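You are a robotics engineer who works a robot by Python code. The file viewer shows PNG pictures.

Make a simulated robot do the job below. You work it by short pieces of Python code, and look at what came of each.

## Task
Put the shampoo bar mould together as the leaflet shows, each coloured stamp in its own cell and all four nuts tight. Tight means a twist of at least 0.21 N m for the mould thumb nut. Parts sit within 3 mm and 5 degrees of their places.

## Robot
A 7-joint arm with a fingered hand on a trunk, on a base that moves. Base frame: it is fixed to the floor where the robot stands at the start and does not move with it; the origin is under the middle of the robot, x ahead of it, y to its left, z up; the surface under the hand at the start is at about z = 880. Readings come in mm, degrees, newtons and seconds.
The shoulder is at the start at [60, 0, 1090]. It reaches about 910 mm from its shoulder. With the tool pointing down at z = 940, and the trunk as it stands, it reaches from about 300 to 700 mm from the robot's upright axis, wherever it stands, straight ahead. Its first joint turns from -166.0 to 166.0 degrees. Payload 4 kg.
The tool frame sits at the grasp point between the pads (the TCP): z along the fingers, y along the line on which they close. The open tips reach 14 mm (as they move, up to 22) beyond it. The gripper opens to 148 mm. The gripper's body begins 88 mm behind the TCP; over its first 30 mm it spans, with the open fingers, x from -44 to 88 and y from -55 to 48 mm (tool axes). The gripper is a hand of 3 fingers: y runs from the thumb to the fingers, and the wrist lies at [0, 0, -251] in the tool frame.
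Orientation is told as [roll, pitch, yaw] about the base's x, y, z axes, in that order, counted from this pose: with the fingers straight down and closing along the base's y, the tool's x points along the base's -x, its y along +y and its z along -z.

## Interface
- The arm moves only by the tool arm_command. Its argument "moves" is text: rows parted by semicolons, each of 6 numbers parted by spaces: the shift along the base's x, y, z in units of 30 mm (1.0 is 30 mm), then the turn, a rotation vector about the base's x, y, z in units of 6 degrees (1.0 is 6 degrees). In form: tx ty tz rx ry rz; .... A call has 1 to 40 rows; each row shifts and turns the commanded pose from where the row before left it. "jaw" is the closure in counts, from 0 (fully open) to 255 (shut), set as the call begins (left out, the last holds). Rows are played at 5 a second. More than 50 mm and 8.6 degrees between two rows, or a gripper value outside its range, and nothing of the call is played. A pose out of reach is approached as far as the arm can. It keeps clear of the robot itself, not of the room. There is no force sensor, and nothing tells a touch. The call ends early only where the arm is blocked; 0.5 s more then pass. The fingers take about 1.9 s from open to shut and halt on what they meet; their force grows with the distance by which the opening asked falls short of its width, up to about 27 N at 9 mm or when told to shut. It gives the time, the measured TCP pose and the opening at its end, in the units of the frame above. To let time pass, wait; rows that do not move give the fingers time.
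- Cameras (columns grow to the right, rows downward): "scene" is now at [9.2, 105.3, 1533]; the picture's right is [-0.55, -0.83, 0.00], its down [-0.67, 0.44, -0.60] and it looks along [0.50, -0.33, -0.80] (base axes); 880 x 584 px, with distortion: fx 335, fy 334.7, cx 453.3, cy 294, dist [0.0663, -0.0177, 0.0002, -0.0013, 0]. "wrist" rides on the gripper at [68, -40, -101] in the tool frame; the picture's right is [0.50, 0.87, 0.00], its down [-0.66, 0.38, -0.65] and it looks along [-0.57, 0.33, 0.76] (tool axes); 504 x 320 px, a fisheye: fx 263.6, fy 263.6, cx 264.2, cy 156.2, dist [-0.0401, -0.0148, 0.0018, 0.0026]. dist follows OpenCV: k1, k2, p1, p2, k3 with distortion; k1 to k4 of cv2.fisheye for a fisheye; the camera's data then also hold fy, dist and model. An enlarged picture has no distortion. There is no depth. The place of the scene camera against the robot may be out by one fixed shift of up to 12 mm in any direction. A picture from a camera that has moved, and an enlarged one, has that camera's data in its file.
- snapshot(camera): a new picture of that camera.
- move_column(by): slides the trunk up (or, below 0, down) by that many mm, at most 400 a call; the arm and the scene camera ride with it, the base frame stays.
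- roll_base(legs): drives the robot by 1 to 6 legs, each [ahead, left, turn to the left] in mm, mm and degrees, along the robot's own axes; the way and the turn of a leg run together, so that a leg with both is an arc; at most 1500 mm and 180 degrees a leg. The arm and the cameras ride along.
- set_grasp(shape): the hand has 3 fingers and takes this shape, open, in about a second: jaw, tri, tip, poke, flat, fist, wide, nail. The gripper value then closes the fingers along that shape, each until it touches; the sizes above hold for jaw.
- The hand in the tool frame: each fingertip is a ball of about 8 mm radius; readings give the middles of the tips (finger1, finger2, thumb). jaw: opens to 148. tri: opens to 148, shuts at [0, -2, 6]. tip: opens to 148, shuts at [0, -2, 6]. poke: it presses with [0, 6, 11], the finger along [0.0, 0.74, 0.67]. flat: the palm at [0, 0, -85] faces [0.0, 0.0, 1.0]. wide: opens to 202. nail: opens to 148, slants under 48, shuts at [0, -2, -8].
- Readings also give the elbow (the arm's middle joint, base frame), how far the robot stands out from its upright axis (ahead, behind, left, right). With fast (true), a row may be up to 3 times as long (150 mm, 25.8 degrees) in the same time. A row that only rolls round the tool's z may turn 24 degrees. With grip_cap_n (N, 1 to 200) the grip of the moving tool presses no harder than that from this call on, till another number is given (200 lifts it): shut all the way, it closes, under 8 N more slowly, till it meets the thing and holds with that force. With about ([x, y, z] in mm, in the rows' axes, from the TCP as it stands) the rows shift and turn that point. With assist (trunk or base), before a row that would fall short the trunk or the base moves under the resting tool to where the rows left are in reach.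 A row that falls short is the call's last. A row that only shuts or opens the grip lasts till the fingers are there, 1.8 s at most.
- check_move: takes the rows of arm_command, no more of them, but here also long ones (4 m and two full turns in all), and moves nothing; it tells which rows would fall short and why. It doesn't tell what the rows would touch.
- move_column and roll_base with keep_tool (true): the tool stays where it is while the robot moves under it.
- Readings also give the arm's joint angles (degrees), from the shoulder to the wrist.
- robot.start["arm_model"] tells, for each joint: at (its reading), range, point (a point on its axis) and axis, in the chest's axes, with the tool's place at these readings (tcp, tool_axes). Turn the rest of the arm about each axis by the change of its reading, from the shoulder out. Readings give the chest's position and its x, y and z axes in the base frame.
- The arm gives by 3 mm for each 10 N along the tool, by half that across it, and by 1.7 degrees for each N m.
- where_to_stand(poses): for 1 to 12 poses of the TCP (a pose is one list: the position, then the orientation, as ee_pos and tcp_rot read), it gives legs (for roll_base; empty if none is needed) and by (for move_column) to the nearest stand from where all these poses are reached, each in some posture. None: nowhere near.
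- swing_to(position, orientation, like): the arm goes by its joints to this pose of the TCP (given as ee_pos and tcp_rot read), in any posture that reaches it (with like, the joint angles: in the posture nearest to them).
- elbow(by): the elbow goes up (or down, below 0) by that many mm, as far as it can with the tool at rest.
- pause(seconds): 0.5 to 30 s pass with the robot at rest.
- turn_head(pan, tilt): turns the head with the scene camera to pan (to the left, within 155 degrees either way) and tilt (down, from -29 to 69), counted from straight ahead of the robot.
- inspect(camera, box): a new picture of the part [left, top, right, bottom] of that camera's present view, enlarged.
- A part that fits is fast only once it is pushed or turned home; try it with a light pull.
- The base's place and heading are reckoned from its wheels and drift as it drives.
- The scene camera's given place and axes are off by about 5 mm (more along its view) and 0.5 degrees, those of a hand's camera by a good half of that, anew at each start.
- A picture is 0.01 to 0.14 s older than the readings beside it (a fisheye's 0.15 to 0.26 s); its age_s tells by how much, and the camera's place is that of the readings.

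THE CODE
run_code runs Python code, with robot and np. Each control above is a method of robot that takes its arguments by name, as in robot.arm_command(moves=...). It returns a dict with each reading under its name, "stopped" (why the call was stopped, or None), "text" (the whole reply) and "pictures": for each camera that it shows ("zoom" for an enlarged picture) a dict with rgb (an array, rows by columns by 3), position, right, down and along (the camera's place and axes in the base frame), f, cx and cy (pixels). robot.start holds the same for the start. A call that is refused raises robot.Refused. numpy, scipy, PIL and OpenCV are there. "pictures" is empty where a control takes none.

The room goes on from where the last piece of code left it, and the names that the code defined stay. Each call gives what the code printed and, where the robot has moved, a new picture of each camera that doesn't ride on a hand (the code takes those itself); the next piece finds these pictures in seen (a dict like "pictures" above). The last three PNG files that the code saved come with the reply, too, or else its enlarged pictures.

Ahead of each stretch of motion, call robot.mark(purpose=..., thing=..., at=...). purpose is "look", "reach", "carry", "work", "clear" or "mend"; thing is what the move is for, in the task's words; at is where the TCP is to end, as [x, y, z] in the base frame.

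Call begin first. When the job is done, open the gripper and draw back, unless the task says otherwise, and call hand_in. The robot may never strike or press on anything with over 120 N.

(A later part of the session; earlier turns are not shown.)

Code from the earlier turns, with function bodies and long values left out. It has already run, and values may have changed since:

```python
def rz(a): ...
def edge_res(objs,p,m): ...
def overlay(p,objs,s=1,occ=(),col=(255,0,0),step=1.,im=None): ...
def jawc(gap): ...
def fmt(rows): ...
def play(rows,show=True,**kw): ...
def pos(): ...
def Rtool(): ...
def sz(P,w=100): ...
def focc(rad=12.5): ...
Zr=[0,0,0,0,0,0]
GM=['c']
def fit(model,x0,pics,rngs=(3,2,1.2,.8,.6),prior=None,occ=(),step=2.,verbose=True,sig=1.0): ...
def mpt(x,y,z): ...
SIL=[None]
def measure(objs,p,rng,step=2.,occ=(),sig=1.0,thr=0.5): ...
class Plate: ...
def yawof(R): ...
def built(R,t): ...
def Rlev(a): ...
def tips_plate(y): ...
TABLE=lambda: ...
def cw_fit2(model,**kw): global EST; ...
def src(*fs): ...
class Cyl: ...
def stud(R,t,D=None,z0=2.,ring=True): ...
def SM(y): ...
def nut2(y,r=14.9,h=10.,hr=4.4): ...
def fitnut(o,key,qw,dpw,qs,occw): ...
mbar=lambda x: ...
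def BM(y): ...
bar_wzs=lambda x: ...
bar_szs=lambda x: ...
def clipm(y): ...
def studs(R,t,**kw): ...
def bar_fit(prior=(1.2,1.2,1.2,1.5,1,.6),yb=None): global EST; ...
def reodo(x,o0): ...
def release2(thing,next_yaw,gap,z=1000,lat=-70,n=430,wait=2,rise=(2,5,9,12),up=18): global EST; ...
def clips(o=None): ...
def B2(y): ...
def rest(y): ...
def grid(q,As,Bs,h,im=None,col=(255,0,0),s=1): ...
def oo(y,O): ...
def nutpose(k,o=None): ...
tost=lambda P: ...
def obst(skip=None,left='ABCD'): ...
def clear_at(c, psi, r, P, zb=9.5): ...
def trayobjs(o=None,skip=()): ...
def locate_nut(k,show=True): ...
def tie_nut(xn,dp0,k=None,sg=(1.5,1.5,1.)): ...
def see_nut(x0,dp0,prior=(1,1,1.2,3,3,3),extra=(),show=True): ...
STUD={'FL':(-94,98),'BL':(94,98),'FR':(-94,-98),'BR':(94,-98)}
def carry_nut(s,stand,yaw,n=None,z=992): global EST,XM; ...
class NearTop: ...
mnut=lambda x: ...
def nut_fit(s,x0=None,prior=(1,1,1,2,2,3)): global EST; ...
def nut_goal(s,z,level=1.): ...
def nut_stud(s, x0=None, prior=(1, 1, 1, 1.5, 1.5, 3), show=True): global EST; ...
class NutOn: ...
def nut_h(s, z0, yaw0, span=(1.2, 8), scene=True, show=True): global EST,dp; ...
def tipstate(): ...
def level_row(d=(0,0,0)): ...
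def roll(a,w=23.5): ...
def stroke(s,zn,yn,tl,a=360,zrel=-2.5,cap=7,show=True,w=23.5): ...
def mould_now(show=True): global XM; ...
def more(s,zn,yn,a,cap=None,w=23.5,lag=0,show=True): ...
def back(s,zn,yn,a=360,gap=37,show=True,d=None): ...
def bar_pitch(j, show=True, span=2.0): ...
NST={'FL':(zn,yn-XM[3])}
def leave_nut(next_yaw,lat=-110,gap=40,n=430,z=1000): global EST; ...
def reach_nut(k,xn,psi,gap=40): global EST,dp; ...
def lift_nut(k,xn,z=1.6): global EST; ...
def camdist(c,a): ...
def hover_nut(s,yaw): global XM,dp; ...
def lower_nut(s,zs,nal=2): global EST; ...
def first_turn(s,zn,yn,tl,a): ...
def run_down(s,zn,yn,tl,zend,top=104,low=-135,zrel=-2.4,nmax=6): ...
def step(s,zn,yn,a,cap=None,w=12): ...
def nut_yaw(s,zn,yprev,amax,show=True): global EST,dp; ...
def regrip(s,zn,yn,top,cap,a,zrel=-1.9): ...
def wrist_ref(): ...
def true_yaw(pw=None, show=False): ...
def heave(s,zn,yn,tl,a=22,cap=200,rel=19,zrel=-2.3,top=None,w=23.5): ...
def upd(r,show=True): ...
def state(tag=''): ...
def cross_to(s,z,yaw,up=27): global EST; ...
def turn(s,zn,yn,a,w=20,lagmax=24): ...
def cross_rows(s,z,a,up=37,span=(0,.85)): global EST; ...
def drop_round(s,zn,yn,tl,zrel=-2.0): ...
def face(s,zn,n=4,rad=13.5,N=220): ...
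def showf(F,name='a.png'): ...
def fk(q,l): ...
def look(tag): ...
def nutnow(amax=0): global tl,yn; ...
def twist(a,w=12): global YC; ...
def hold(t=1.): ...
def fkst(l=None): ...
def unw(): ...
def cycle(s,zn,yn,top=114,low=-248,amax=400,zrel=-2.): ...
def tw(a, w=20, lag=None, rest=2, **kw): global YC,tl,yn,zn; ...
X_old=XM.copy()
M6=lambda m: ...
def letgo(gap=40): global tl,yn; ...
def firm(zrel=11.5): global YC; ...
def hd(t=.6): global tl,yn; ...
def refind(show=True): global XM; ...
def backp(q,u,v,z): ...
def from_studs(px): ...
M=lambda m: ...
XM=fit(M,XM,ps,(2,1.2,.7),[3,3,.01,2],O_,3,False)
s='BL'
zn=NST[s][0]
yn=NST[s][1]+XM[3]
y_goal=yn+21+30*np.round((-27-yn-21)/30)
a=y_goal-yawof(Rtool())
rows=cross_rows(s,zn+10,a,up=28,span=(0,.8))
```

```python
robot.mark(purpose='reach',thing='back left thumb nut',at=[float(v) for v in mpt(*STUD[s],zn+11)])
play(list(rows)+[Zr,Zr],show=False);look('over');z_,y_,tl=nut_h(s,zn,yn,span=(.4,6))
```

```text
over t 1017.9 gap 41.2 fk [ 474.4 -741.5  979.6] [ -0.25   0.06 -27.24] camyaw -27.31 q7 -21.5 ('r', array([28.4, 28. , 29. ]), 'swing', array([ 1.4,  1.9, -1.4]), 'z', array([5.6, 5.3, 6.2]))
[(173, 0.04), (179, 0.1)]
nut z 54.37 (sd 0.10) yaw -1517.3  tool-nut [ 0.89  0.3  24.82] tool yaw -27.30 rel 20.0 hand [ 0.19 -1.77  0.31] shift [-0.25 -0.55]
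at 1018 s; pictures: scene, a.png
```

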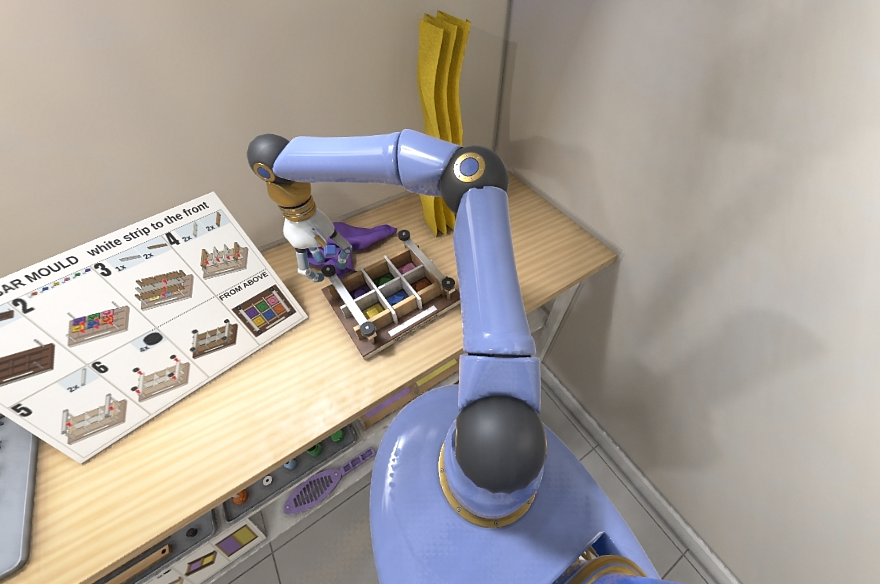

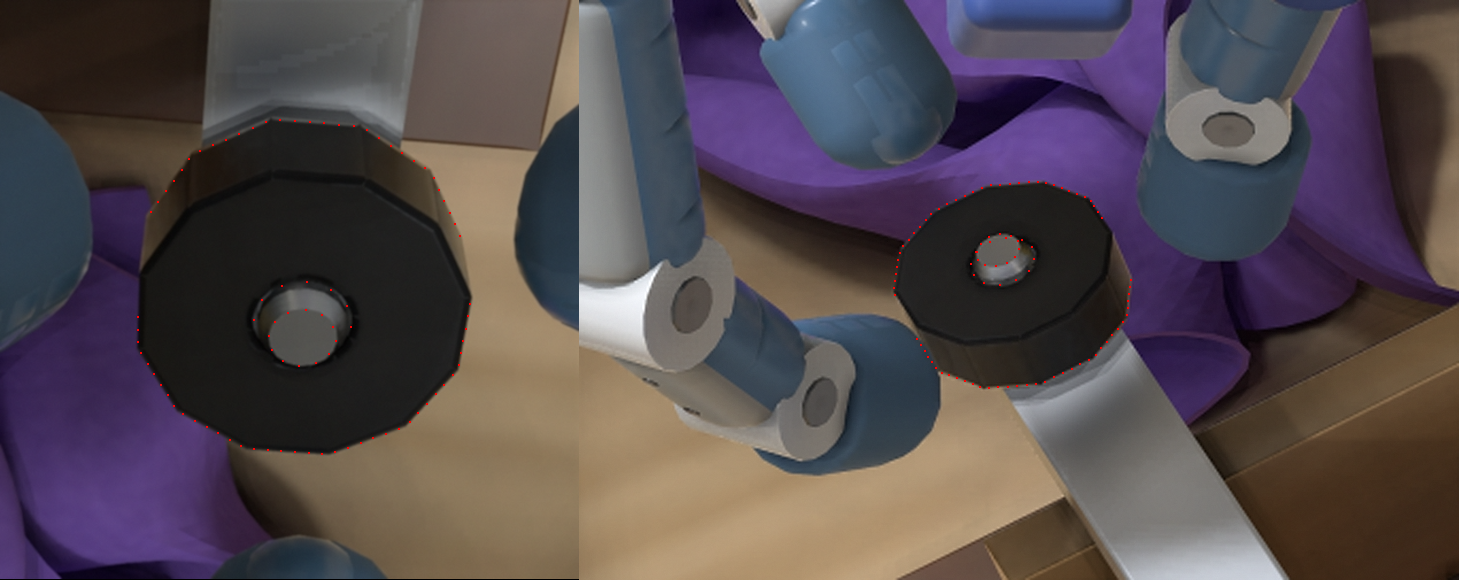

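```python
zn,yn=54.3,y_
z_,y_,tl=drop_round(s,zn,yn,tl,11.0);look('down')
if abs(tl[0])<1.5 and abs(tl[1])<1.5 and 10<tl[2]<12.2:
    robot.mark(purpose='work',thing='back left thumb nut',at=[float(v) for v in pos()])
    YC=fkst()[1][2];firm();tw(14,1.4,lag=9)
```

```text
t 1019.2 pos [ 473.11 -741.54  964.87] rot [ -0.21   0.07 -27.29] q [-144.6, -62.8, -101.3, 87.1, -62.0, 81.5, -20.9] tips [[24.2, 14.8, 5.6], [-24.7, 13.2, 5.3], [-0.7, -29.0, 6.2]]
[(173, 0.04), (160, 0.07)]
nut z 54.44 (sd 0.10) yaw -1517.1  tool-nut [-0.56 -0.59 11.5 ] tool yaw -27.29 rel 19.8 hand [-1.12 -0.64  0.77] shift [-0.2  -0.51]
down t 1019.2 gap 41.2 fk [ 473.3 -742.4  966.4] [ -0.2   -0.   -27.26] camyaw -27.29 q7 -20.9 ('r', array([28.4, 28. , 29. ]), 'swing', array([ 1.4,  1.9, -1.4]), 'z', array([5.6, 5.3, 6.2]))
gripped t 1021.4 gap 25.8 fk [ 473.4 -741.7  965.1] [ -0.17   0.09 -27.3 ] camyaw -27.34 q7 -20.8 ('r', array([20.6, 20.5, 18.9]), 'swing', array([-1.3,  1.1,  2.4]), 'z', array([5.1, 5.2, 5.4]))
turned t 1024.1 gap 25.5 fk [ 473.9 -742.6  965.2] [ -0.25   0.25 -40.67] camyaw -40.75 q7 -8.5 ('r', array([20.5, 19.4, 18.9]), 'swing', array([-7.9, -8.9,  2.4]), 'z', array([4.5, 5.2, 5.4]))
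nut z 54.30 yaw -1516.9 rel 6.2 tool-nut [ 0.13 -0.93 11.  ] [(67, np.float64(4.7)), (102, np.float64(12.9)), (102, np.float64(12.9)), (102, np.float64(12.9)), (102, np.float64(13.1))]
   >> nut -0.4 of 14 to -1516.9; z by pitch 54.30; wrist lag 0.58 None
at 1024 s; pictures: scene, a.png
```

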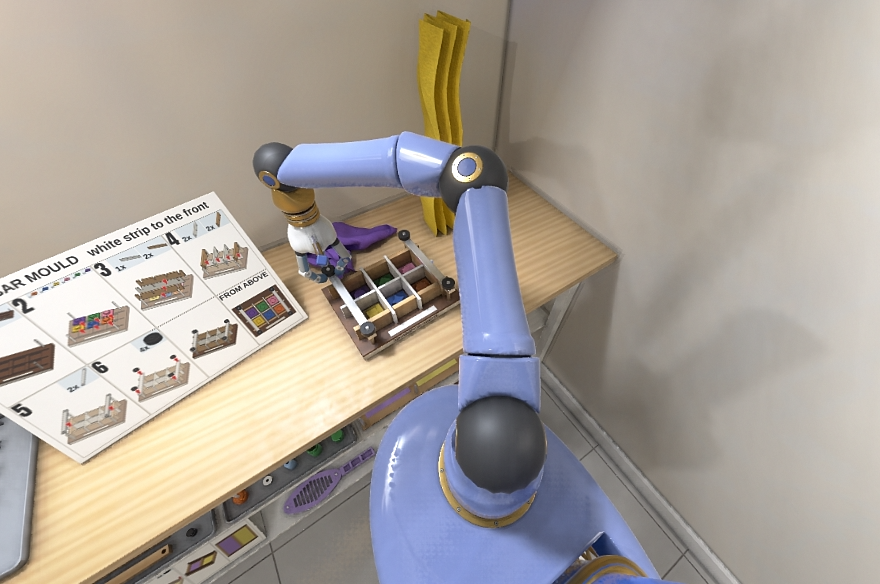

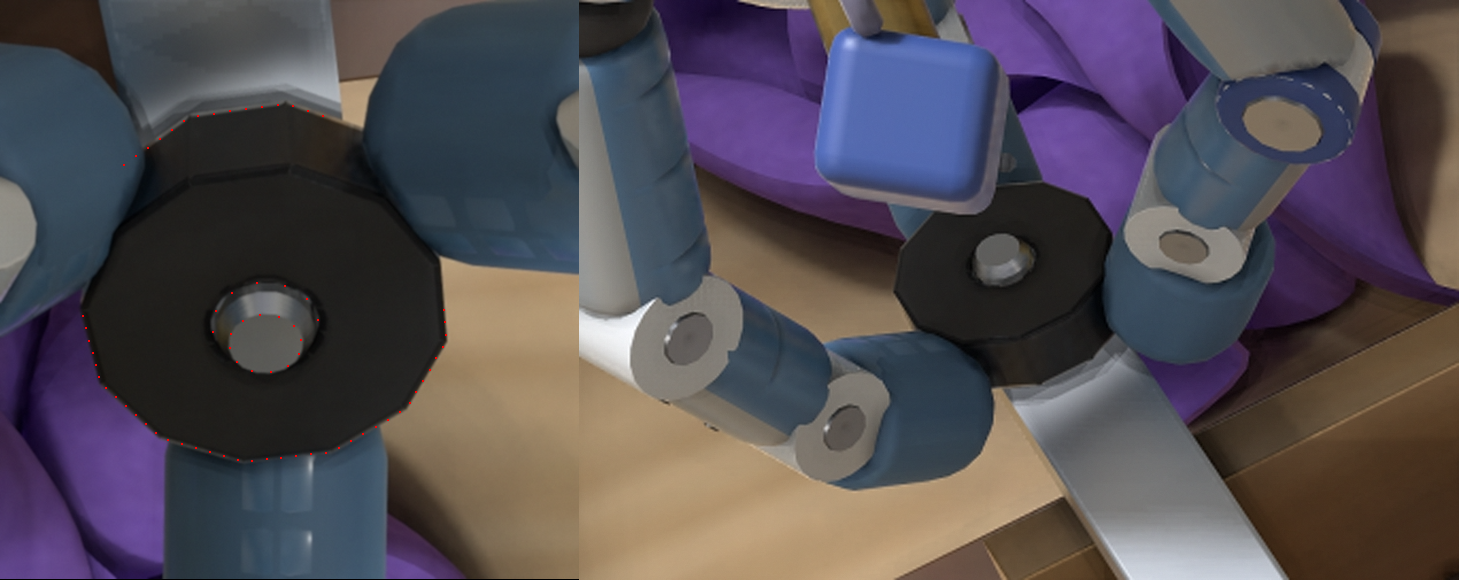

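```python
tw(4,.7,lag=2,rest=2)
```

```text
turned t 1026.0 gap 25.5 fk [ 473.4 -742.5  964.9] [ -0.42  -0.02 -44.45] camyaw -44.48 q7 -4.7 ('r', array([20.1, 18.8, 18.9]), 'swing', array([-4.7, -5. ,  2.4]), 'z', array([5.5, 5.2, 5.4]))
nut z 54.23 yaw -1517.1 rel 2.6 tool-nut [-0.55 -0.59 11.16] [(94, np.float64(11.5)), (99, np.float64(12.9)), (99, np.float64(12.9)), (99, np.float64(12.9)), (61, np.float64(22.5))]
   >> nut 0.2 of 4 to -1517.1; z by pitch 54.30; wrist lag 0.80 None
at 1026 s; pictures: scene, a.png
```

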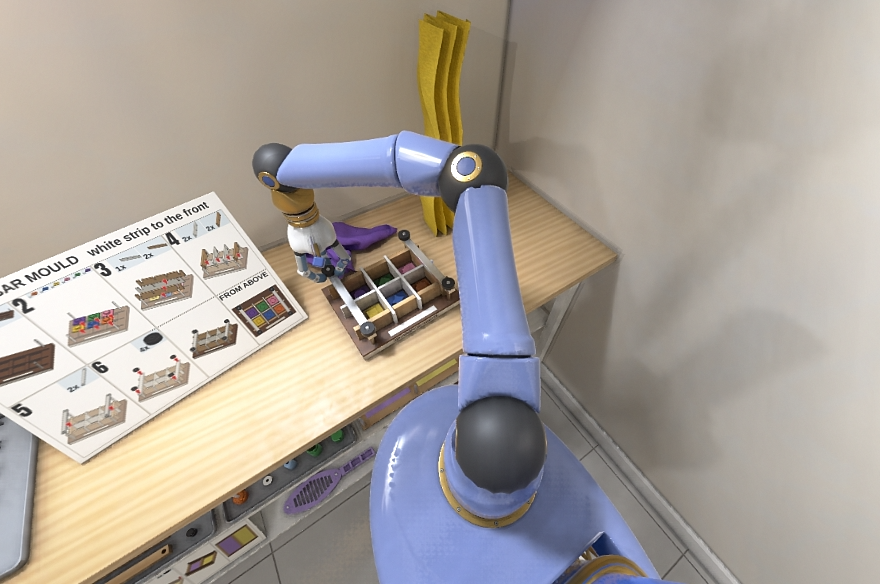

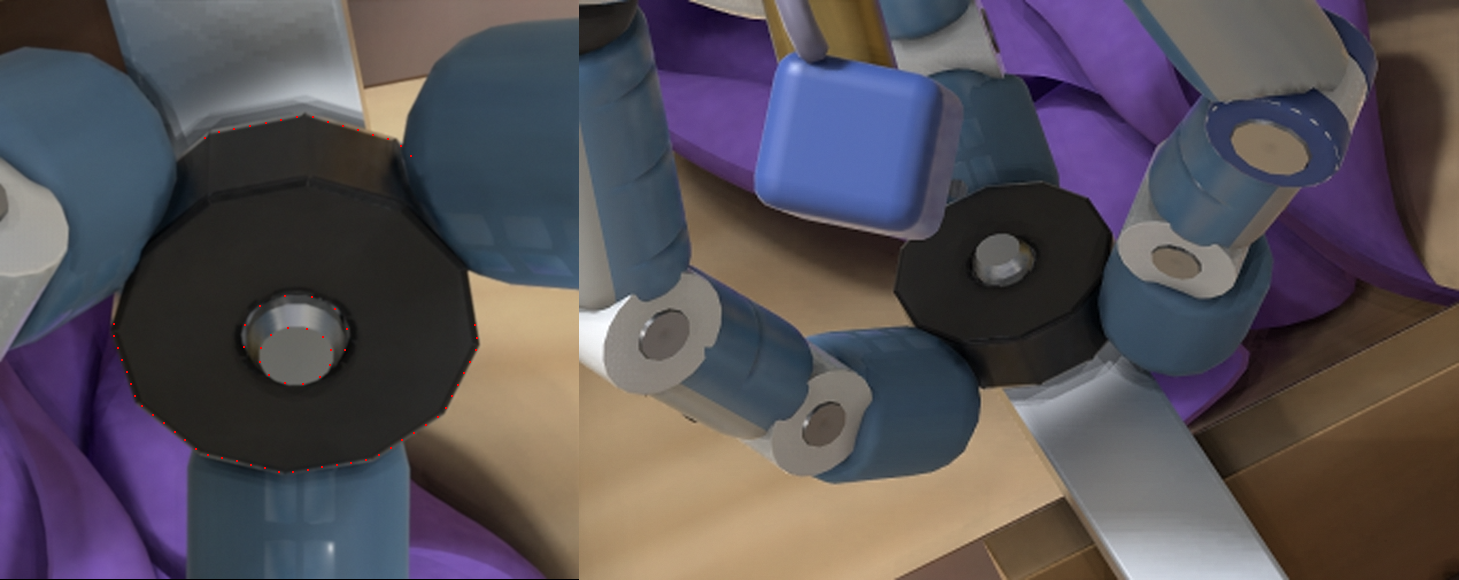

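```python
hd(.7)
y_h=yn
letgo(41)
X3=mould_now(show=False)
```

```text
held t 1026.7 gap 25.5 fk [ 472.8 -742.2  964.6] [ -0.47   0.   -44.27] camyaw -44.40 q7 -4.8 ('r', array([20.5, 19.9, 18.9]), 'swing', array([-0.2, -3.1,  2.4]), 'z', array([5.9, 6.3, 5.4]))
nut z 54.22 yaw -1517.3 rel 2.9 tool-nut [-0.67 -0.44 11.11] [(70, np.float64(2.6)), (103, np.float64(12.7)), (103, np.float64(12.7)), (103, np.float64(12.7)), (103, np.float64(12.7))]
   >> nut 0.2 to -1517.3; wrist lag 0.99
open t 1028.1 gap 41.7 fk [ 473.6 -742.6  964.9] [ -0.39  -0.03 -45.12] camyaw -45.13 q7 -4.1 ('r', array([29.3, 27.3, 28.9]), 'swing', array([-1.4, -1.1, -0.6]), 'z', array([6.2, 5.7, 5.9]))
[(184, 0.06), (113, 0.06)]
nut z 54.39 (sd 0.13) yaw -1517.4  tool-nut [-0.19 -0.8  10.98] tool yaw -45.12 rel 2.3 hand [ 0.36 -0.62  1.06] shift [-0.17 -0.59]
   >> wrist sprang 0.85 / 0.73 = 0.47 N m; nut back -0.1
mould moved [-0.12  0.02  0.   -0.07]
at 1028 s; pictures: scene, a.png
```

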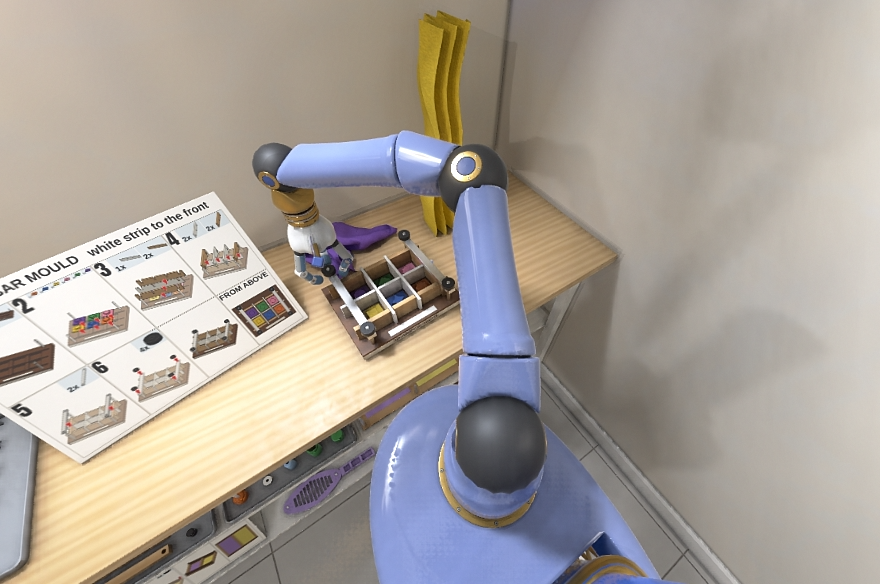

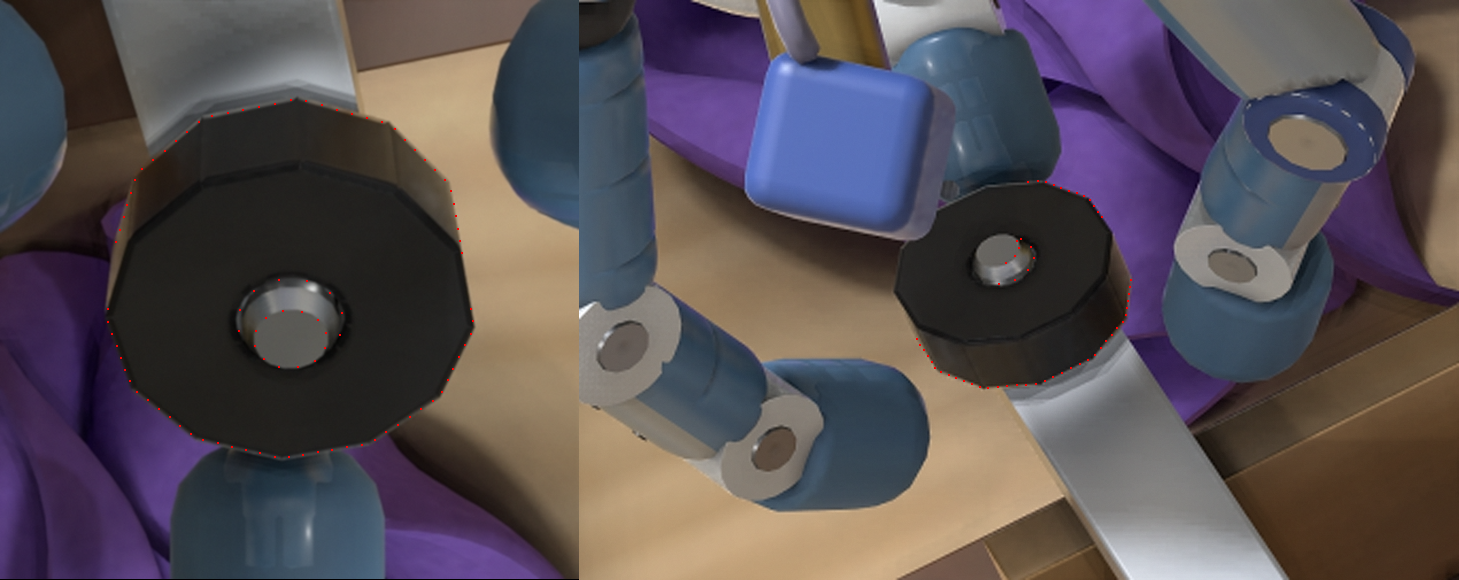

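```python
NST['BL']=(54.3,yn-XM[3])
s='FL';zn=54.25;yn=NST[s][1]+XM[3]
y_goal=yn+21+30*np.round((-76-yn-21)/30);a=y_goal-yawof(Rtool());print(y_goal,a)
rows=cross_rows(s,zn+10,a,up=28,span=(.1,.8))
c=robot.check_move(moves=fmt(rows))['text'];print(c[:300]);print(np.round(rows,1))
if c.startswith('every row is in reach'):
    robot.mark(purpose='reach',thing='front left thumb nut',at=[float(v) for v in mpt(*STUD[s],zn+11)])
    play(list(rows)+[Zr,Zr],show=False);look('over');z_,y_,tl=nut_h(s,zn,yn,span=(.4,6))
```

```text
-73.07641679728249 -27.95175249735275
15 rows; camera to leaflet 170
every row is in reach
fingertips at the last pose, as now bent (base frame): [[292.0, -704.0, 972.0], [306.0, -751.0, 972.0], [258.0, -741.0, 973.0]]
[[  0.    0.    2.    0.    0.    0. ]
 [  0.    0.    6.    0.    0.    0. ]
 [  0.    0.    9.    0.    0.    0. ]
 [ -0.3   0.    3.3   0.    0.   -0. ]
 [ -7.2   0.4   6.4   0.    0.   -0. ]
 [-16.7   0.9   1.3   0.    0.   -2. ]
 [-23.6   1.3   0.    0.    0.   -4.7]
 [-23.6   1.3   0.    0.    0.   -4.7]
 [-23.6   1.3   0.    0.    0.   -4.7]
 [-23.6   1.3   0.    0.    0.   -4.7]
 [-23.6   1.3   0.    0.    0.   -4.7]
 [-23.6   1.3   0.    0.    0.   -2.7]
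 [-16.4   0.9  -2.6   0.    0.   -0. ]
 [ -5.3   0.3  -8.2   0.    0.   -0. ]
 [ -0.1   0.   -3.4   0.    0.   -0. ]]
over t 1031.6 gap 41.8 fk [ 285.5 -731.7  978.8] [ -0.15   0.1  -72.99] camyaw -72.99 q7 36.4 ('r', array([29.3, 27.3, 28.9]), 'swing', array([-1.4, -1.1, -0.6]), 'z', array([6.2, 5.7, 5.9]))
[(172, 0.03), (142, 0.05)]
nut z 54.72 (sd 0.13) yaw -1464.9  tool-nut [-0.27  2.56 24.01] tool yaw -72.98 rel 11.9 hand [-0.4   1.    0.86] shift [ 0.09 -0.76]
at 1032 s; pictures: scene, a.png
```

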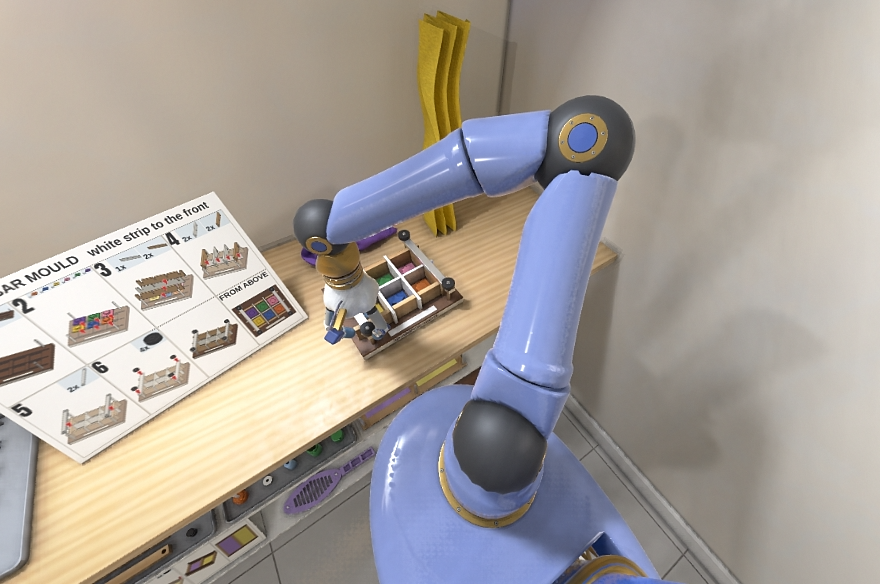

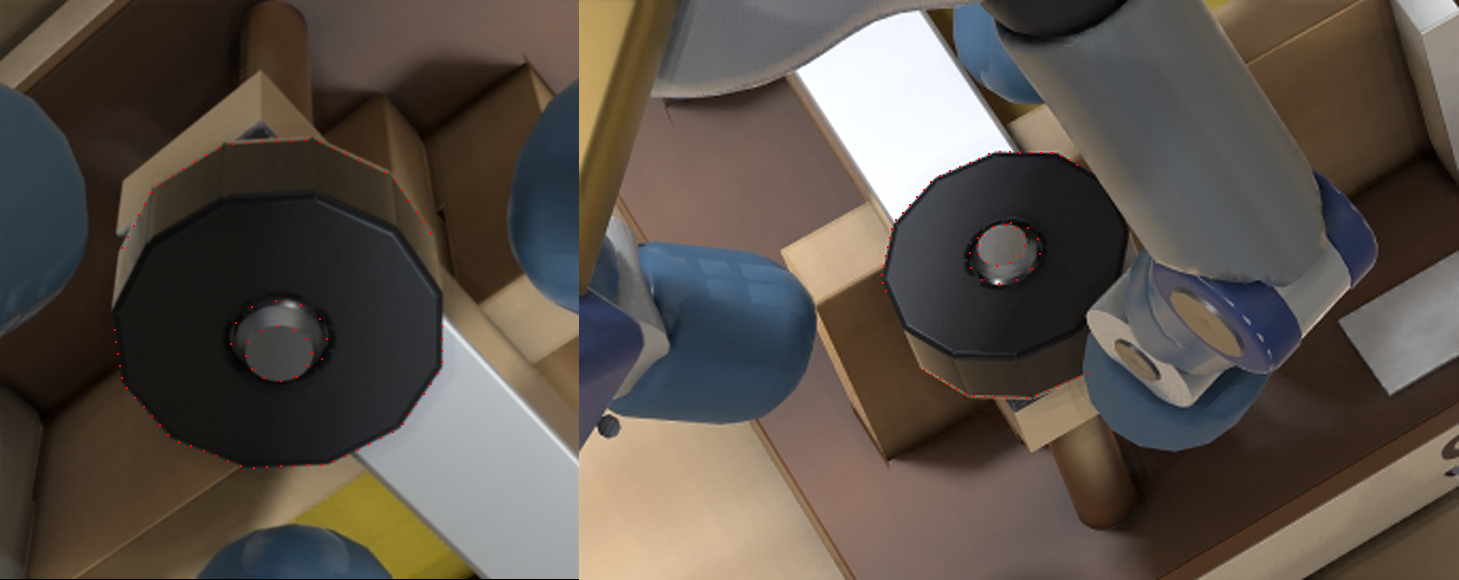

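```python
zn,yn=54.6,y_
h=11.0-tl[2];play([np.r_[-tl[:2]*.6,h*.2,0,0,1.8],np.r_[-tl[:2]*.4,h*.4,0,0,1.2],[0,0,h*.3,0,0,0],[0,0,h*.1,0,0,0],Zr,Zr],show=False);state()
z_,y_,tl=nut_h(s,zn,yn,span=(.3,3));look('down');zn=z_
if abs(tl[0])<1.5 and abs(tl[1])<1.5 and 10<tl[2]<12.2:
    robot.mark(purpose='work',thing='front left thumb nut',at=[float(v) for v in pos()])
    YC=fkst()[1][2];firm();tw(10,1.2,lag=5)
```

```text
t 1032.9 pos [ 286.73 -733.57  965.95] rot [ -0.26   0.06 -70.23] q [-119.9, -44.1, -90.0, 129.0, -51.1, 63.1, 34.5] tips [[25.7, 14.0, 6.2], [-23.4, 14.1, 5.7], [-0.3, -28.9, 5.9]]
[(173, 0.05), (173, 0.07)]
nut z 54.71 (sd 0.12) yaw -1464.7  tool-nut [ 0.44 -0.42 12.06] tool yaw -70.23 rel 14.4 hand [-1.23  0.43  0.51] shift [ 0.09 -0.69]
down t 1032.9 gap 41.8 fk [ 286.8 -734.2  966.7] [ -0.07   0.15 -70.23] camyaw -70.23 q7 34.5 ('r', array([29.3, 27.3, 28.9]), 'swing', array([-1.4, -1.1, -0.6]), 'z', array([6.2, 5.7, 5.9]))
gripped t 1035.3 gap 23.2 fk [ 286.  -734.3  965.8] [ -0.23   0.22 -70.33] camyaw -70.29 q7 34.6 ('r', array([15.8, 16.2, 16.9]), 'swing', array([-0.8, -2.1, -0.3]), 'z', array([5.8, 3.8, 3.4]))
turned t 1038.1 gap 22.1 fk [ 286.6 -734.4  966.3] [ -0.08   0.21 -80.08] camyaw -79.92 q7 42.3 ('r', array([15.5, 15.5, 17. ]), 'swing', array([-3.6,  1.1,  0. ]), 'z', array([5.5, 3.9, 5. ]))
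nut z 54.46 yaw -1468.5 rel 8.6 tool-nut [ 1.02  0.09 11.7 ] [(85, np.float64(29.5)), (94, np.float64(1.3)), (94, np.float64(1.5)), (94, np.float64(1.5)), (55, np.float64(16.1))]
   >> nut 3.7 of 10 to -1468.5; z by pitch 54.69; wrist lag 0.15 None
at 1038 s; pictures: scene, a.png
```

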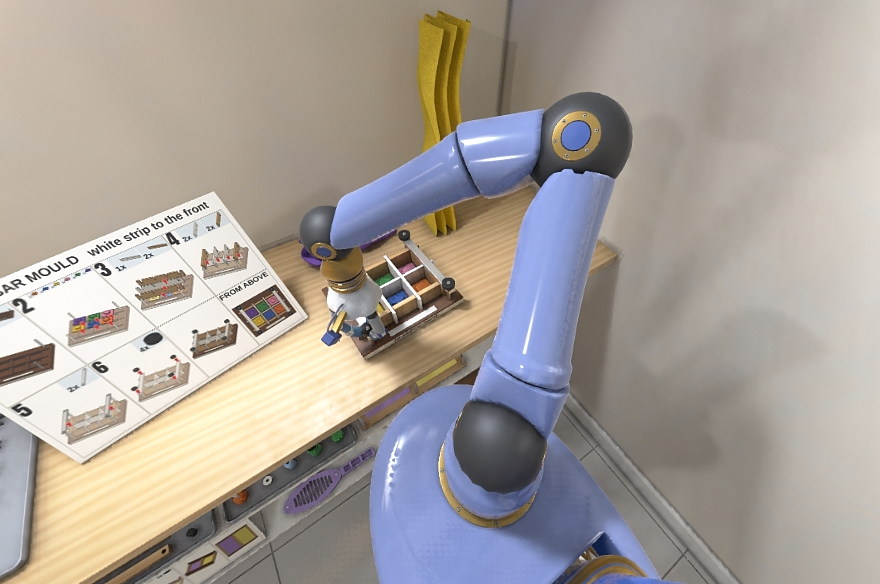

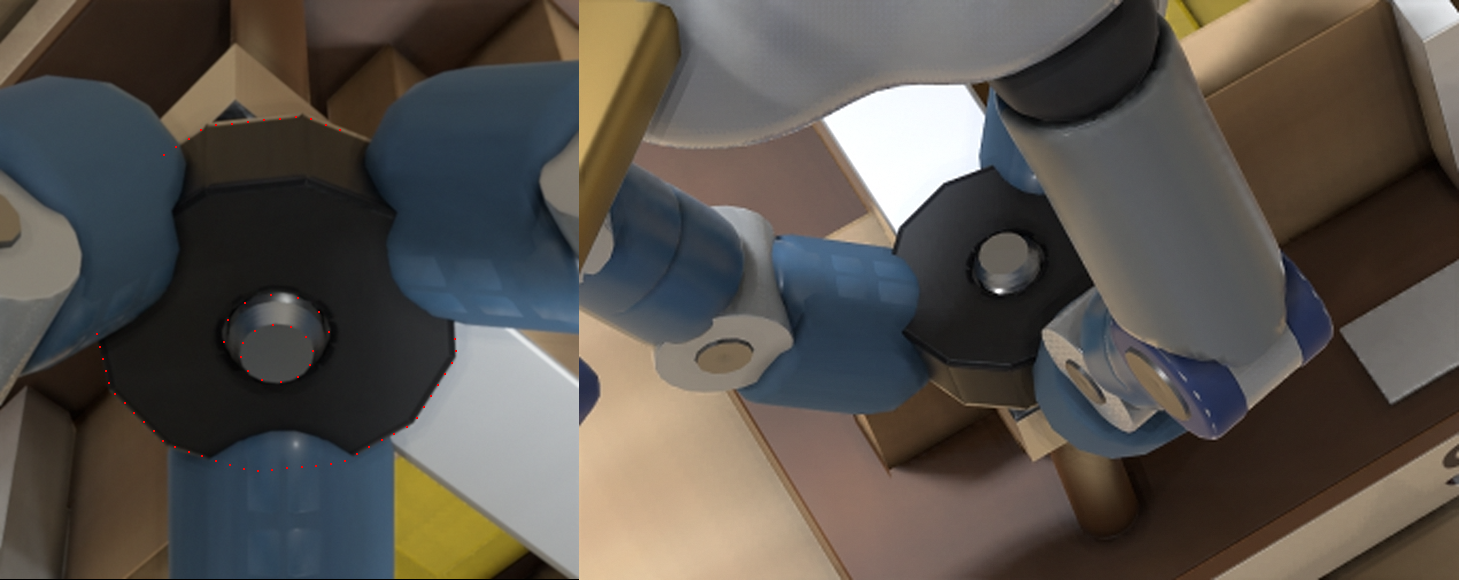

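```python
tw(14,3,lag=3,rest=2)
```

```text
turned t 1040.2 gap 21.1 fk [ 287.8 -733.2  966.6] [  0.11  -0.01 -94.21] camyaw -94.18 q7 54.1 ('r', array([11.5, 18.2, 18.5]), 'swing', array([-30.5, -10.3,   0.6]), 'z', array([3.6, 5.2, 4.8]))
nut z 54.49 yaw -1470.6 rel 26.4 tool-nut [ 2.48  4.42 11.65] [(51, np.float64(13.9)), (74, np.float64(29.5)), (75, np.float64(29.4)), (75, np.float64(29.4)), (75, np.float64(30.0))]
   >> nut 2.1 of 14 to -1470.6; z by pitch 54.69; wrist lag 0.02 None
at 1040 s; pictures: scene, a.png
```

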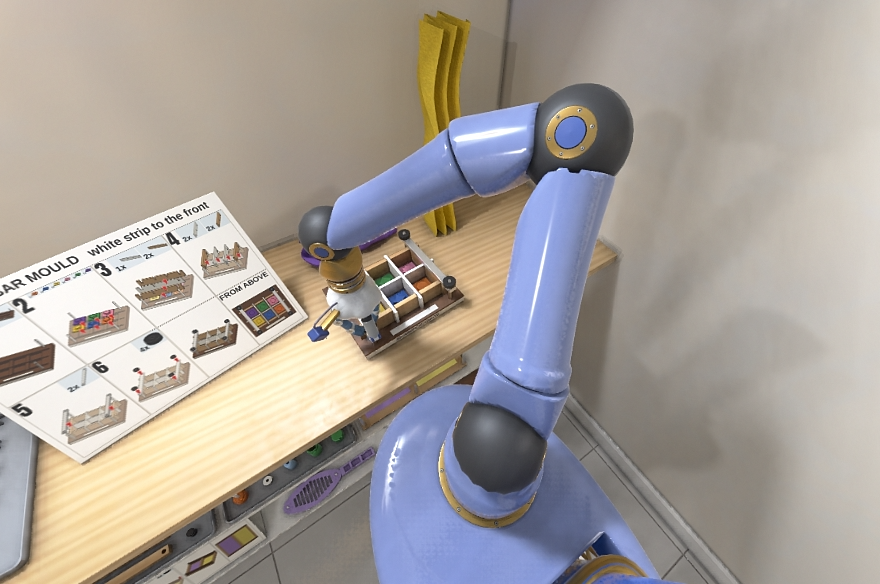

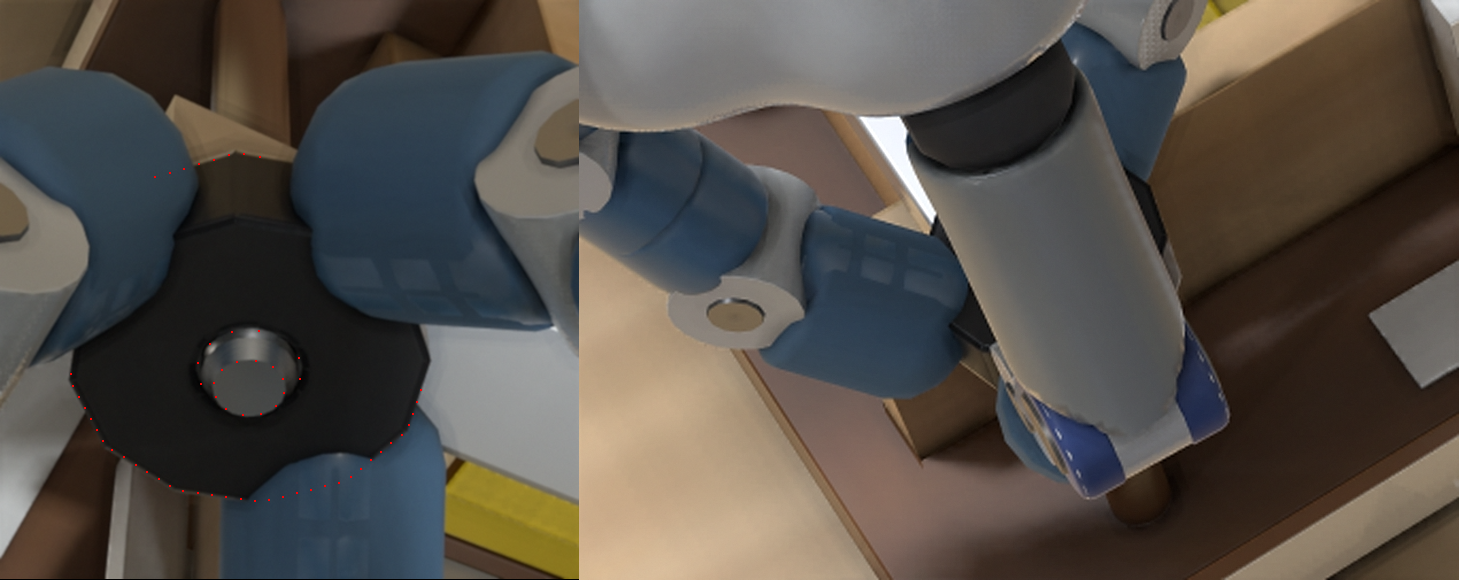

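```python
robot.mark(purpose='mend',thing='front left thumb nut',at=[float(v) for v in pos()])
play([Zr,Zr],jaw=jawc(41),show=False);look('open')
X1=XM.copy()
ps=[sz(mpt(0,55,0),125),sz(mpt(0,-55,0),125)];O_=focc(14)+[Plate()];GM[0]='h';SIL[0]=None;M=lambda m:built(rz(m[3]),m[:3])
best=[]
for dx in np.arange(-4,4.1,2):
  for dy in np.arange(-6,2.1,2):
    for a in (-1,0,1,2):
        m=X1+[dx,dy,0,a];r=np.concatenate([edge_res(M(m),q,measure(M(m),q,1.,5,O_,1.)) for q in ps[1:]]);best.append((np.exp(-(r/.5)**2).sum(),dx,dy,a))
b=max(best);print(b)
XM=fit(M,X1+[b[1],b[2],0,b[3]],ps,(2,1.2,.7),[3,3,.01,2],O_,3,False);print(XM,XM-X1,'from start',XM-X_old)
q=sz(mpt(0,0,30),170);overlay(q,M(XM),1,O_,step=2.5).save('b.png')
z_,y_,tl=nut_h(s,54.6,-1470,span=(.5,12))
```

```text
open t 1041.5 gap 42.1 fk [ 288.  -734.4  965.6] [  0.12   0.01 -94.02] camyaw -94.08 q7 53.9 ('r', array([28.3, 28.5, 28. ]), 'swing', array([-0.5,  2. , -0.6]), 'z', array([6.2, 5.4, 5.8]))
(np.float64(302.5085487923968), np.float64(-2.0), np.float64(-4.0), 0)
[ 373.27 -838.49  899.7    -2.54] [-0.88 -4.04  0.    0.22] from start [  9.23 -18.6    0.01   2.84]
[(171, 0.06), (26, 0.1)]
nut z 54.59 (sd 0.16) yaw -1469.4  tool-nut [ 2.88  4.58 11.4 ] tool yaw -94.08 rel 25.3 hand [0.42 3.05 0.13] shift [0.01 0.04]
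at 1042 s; pictures: scene, b.png, a.png
```

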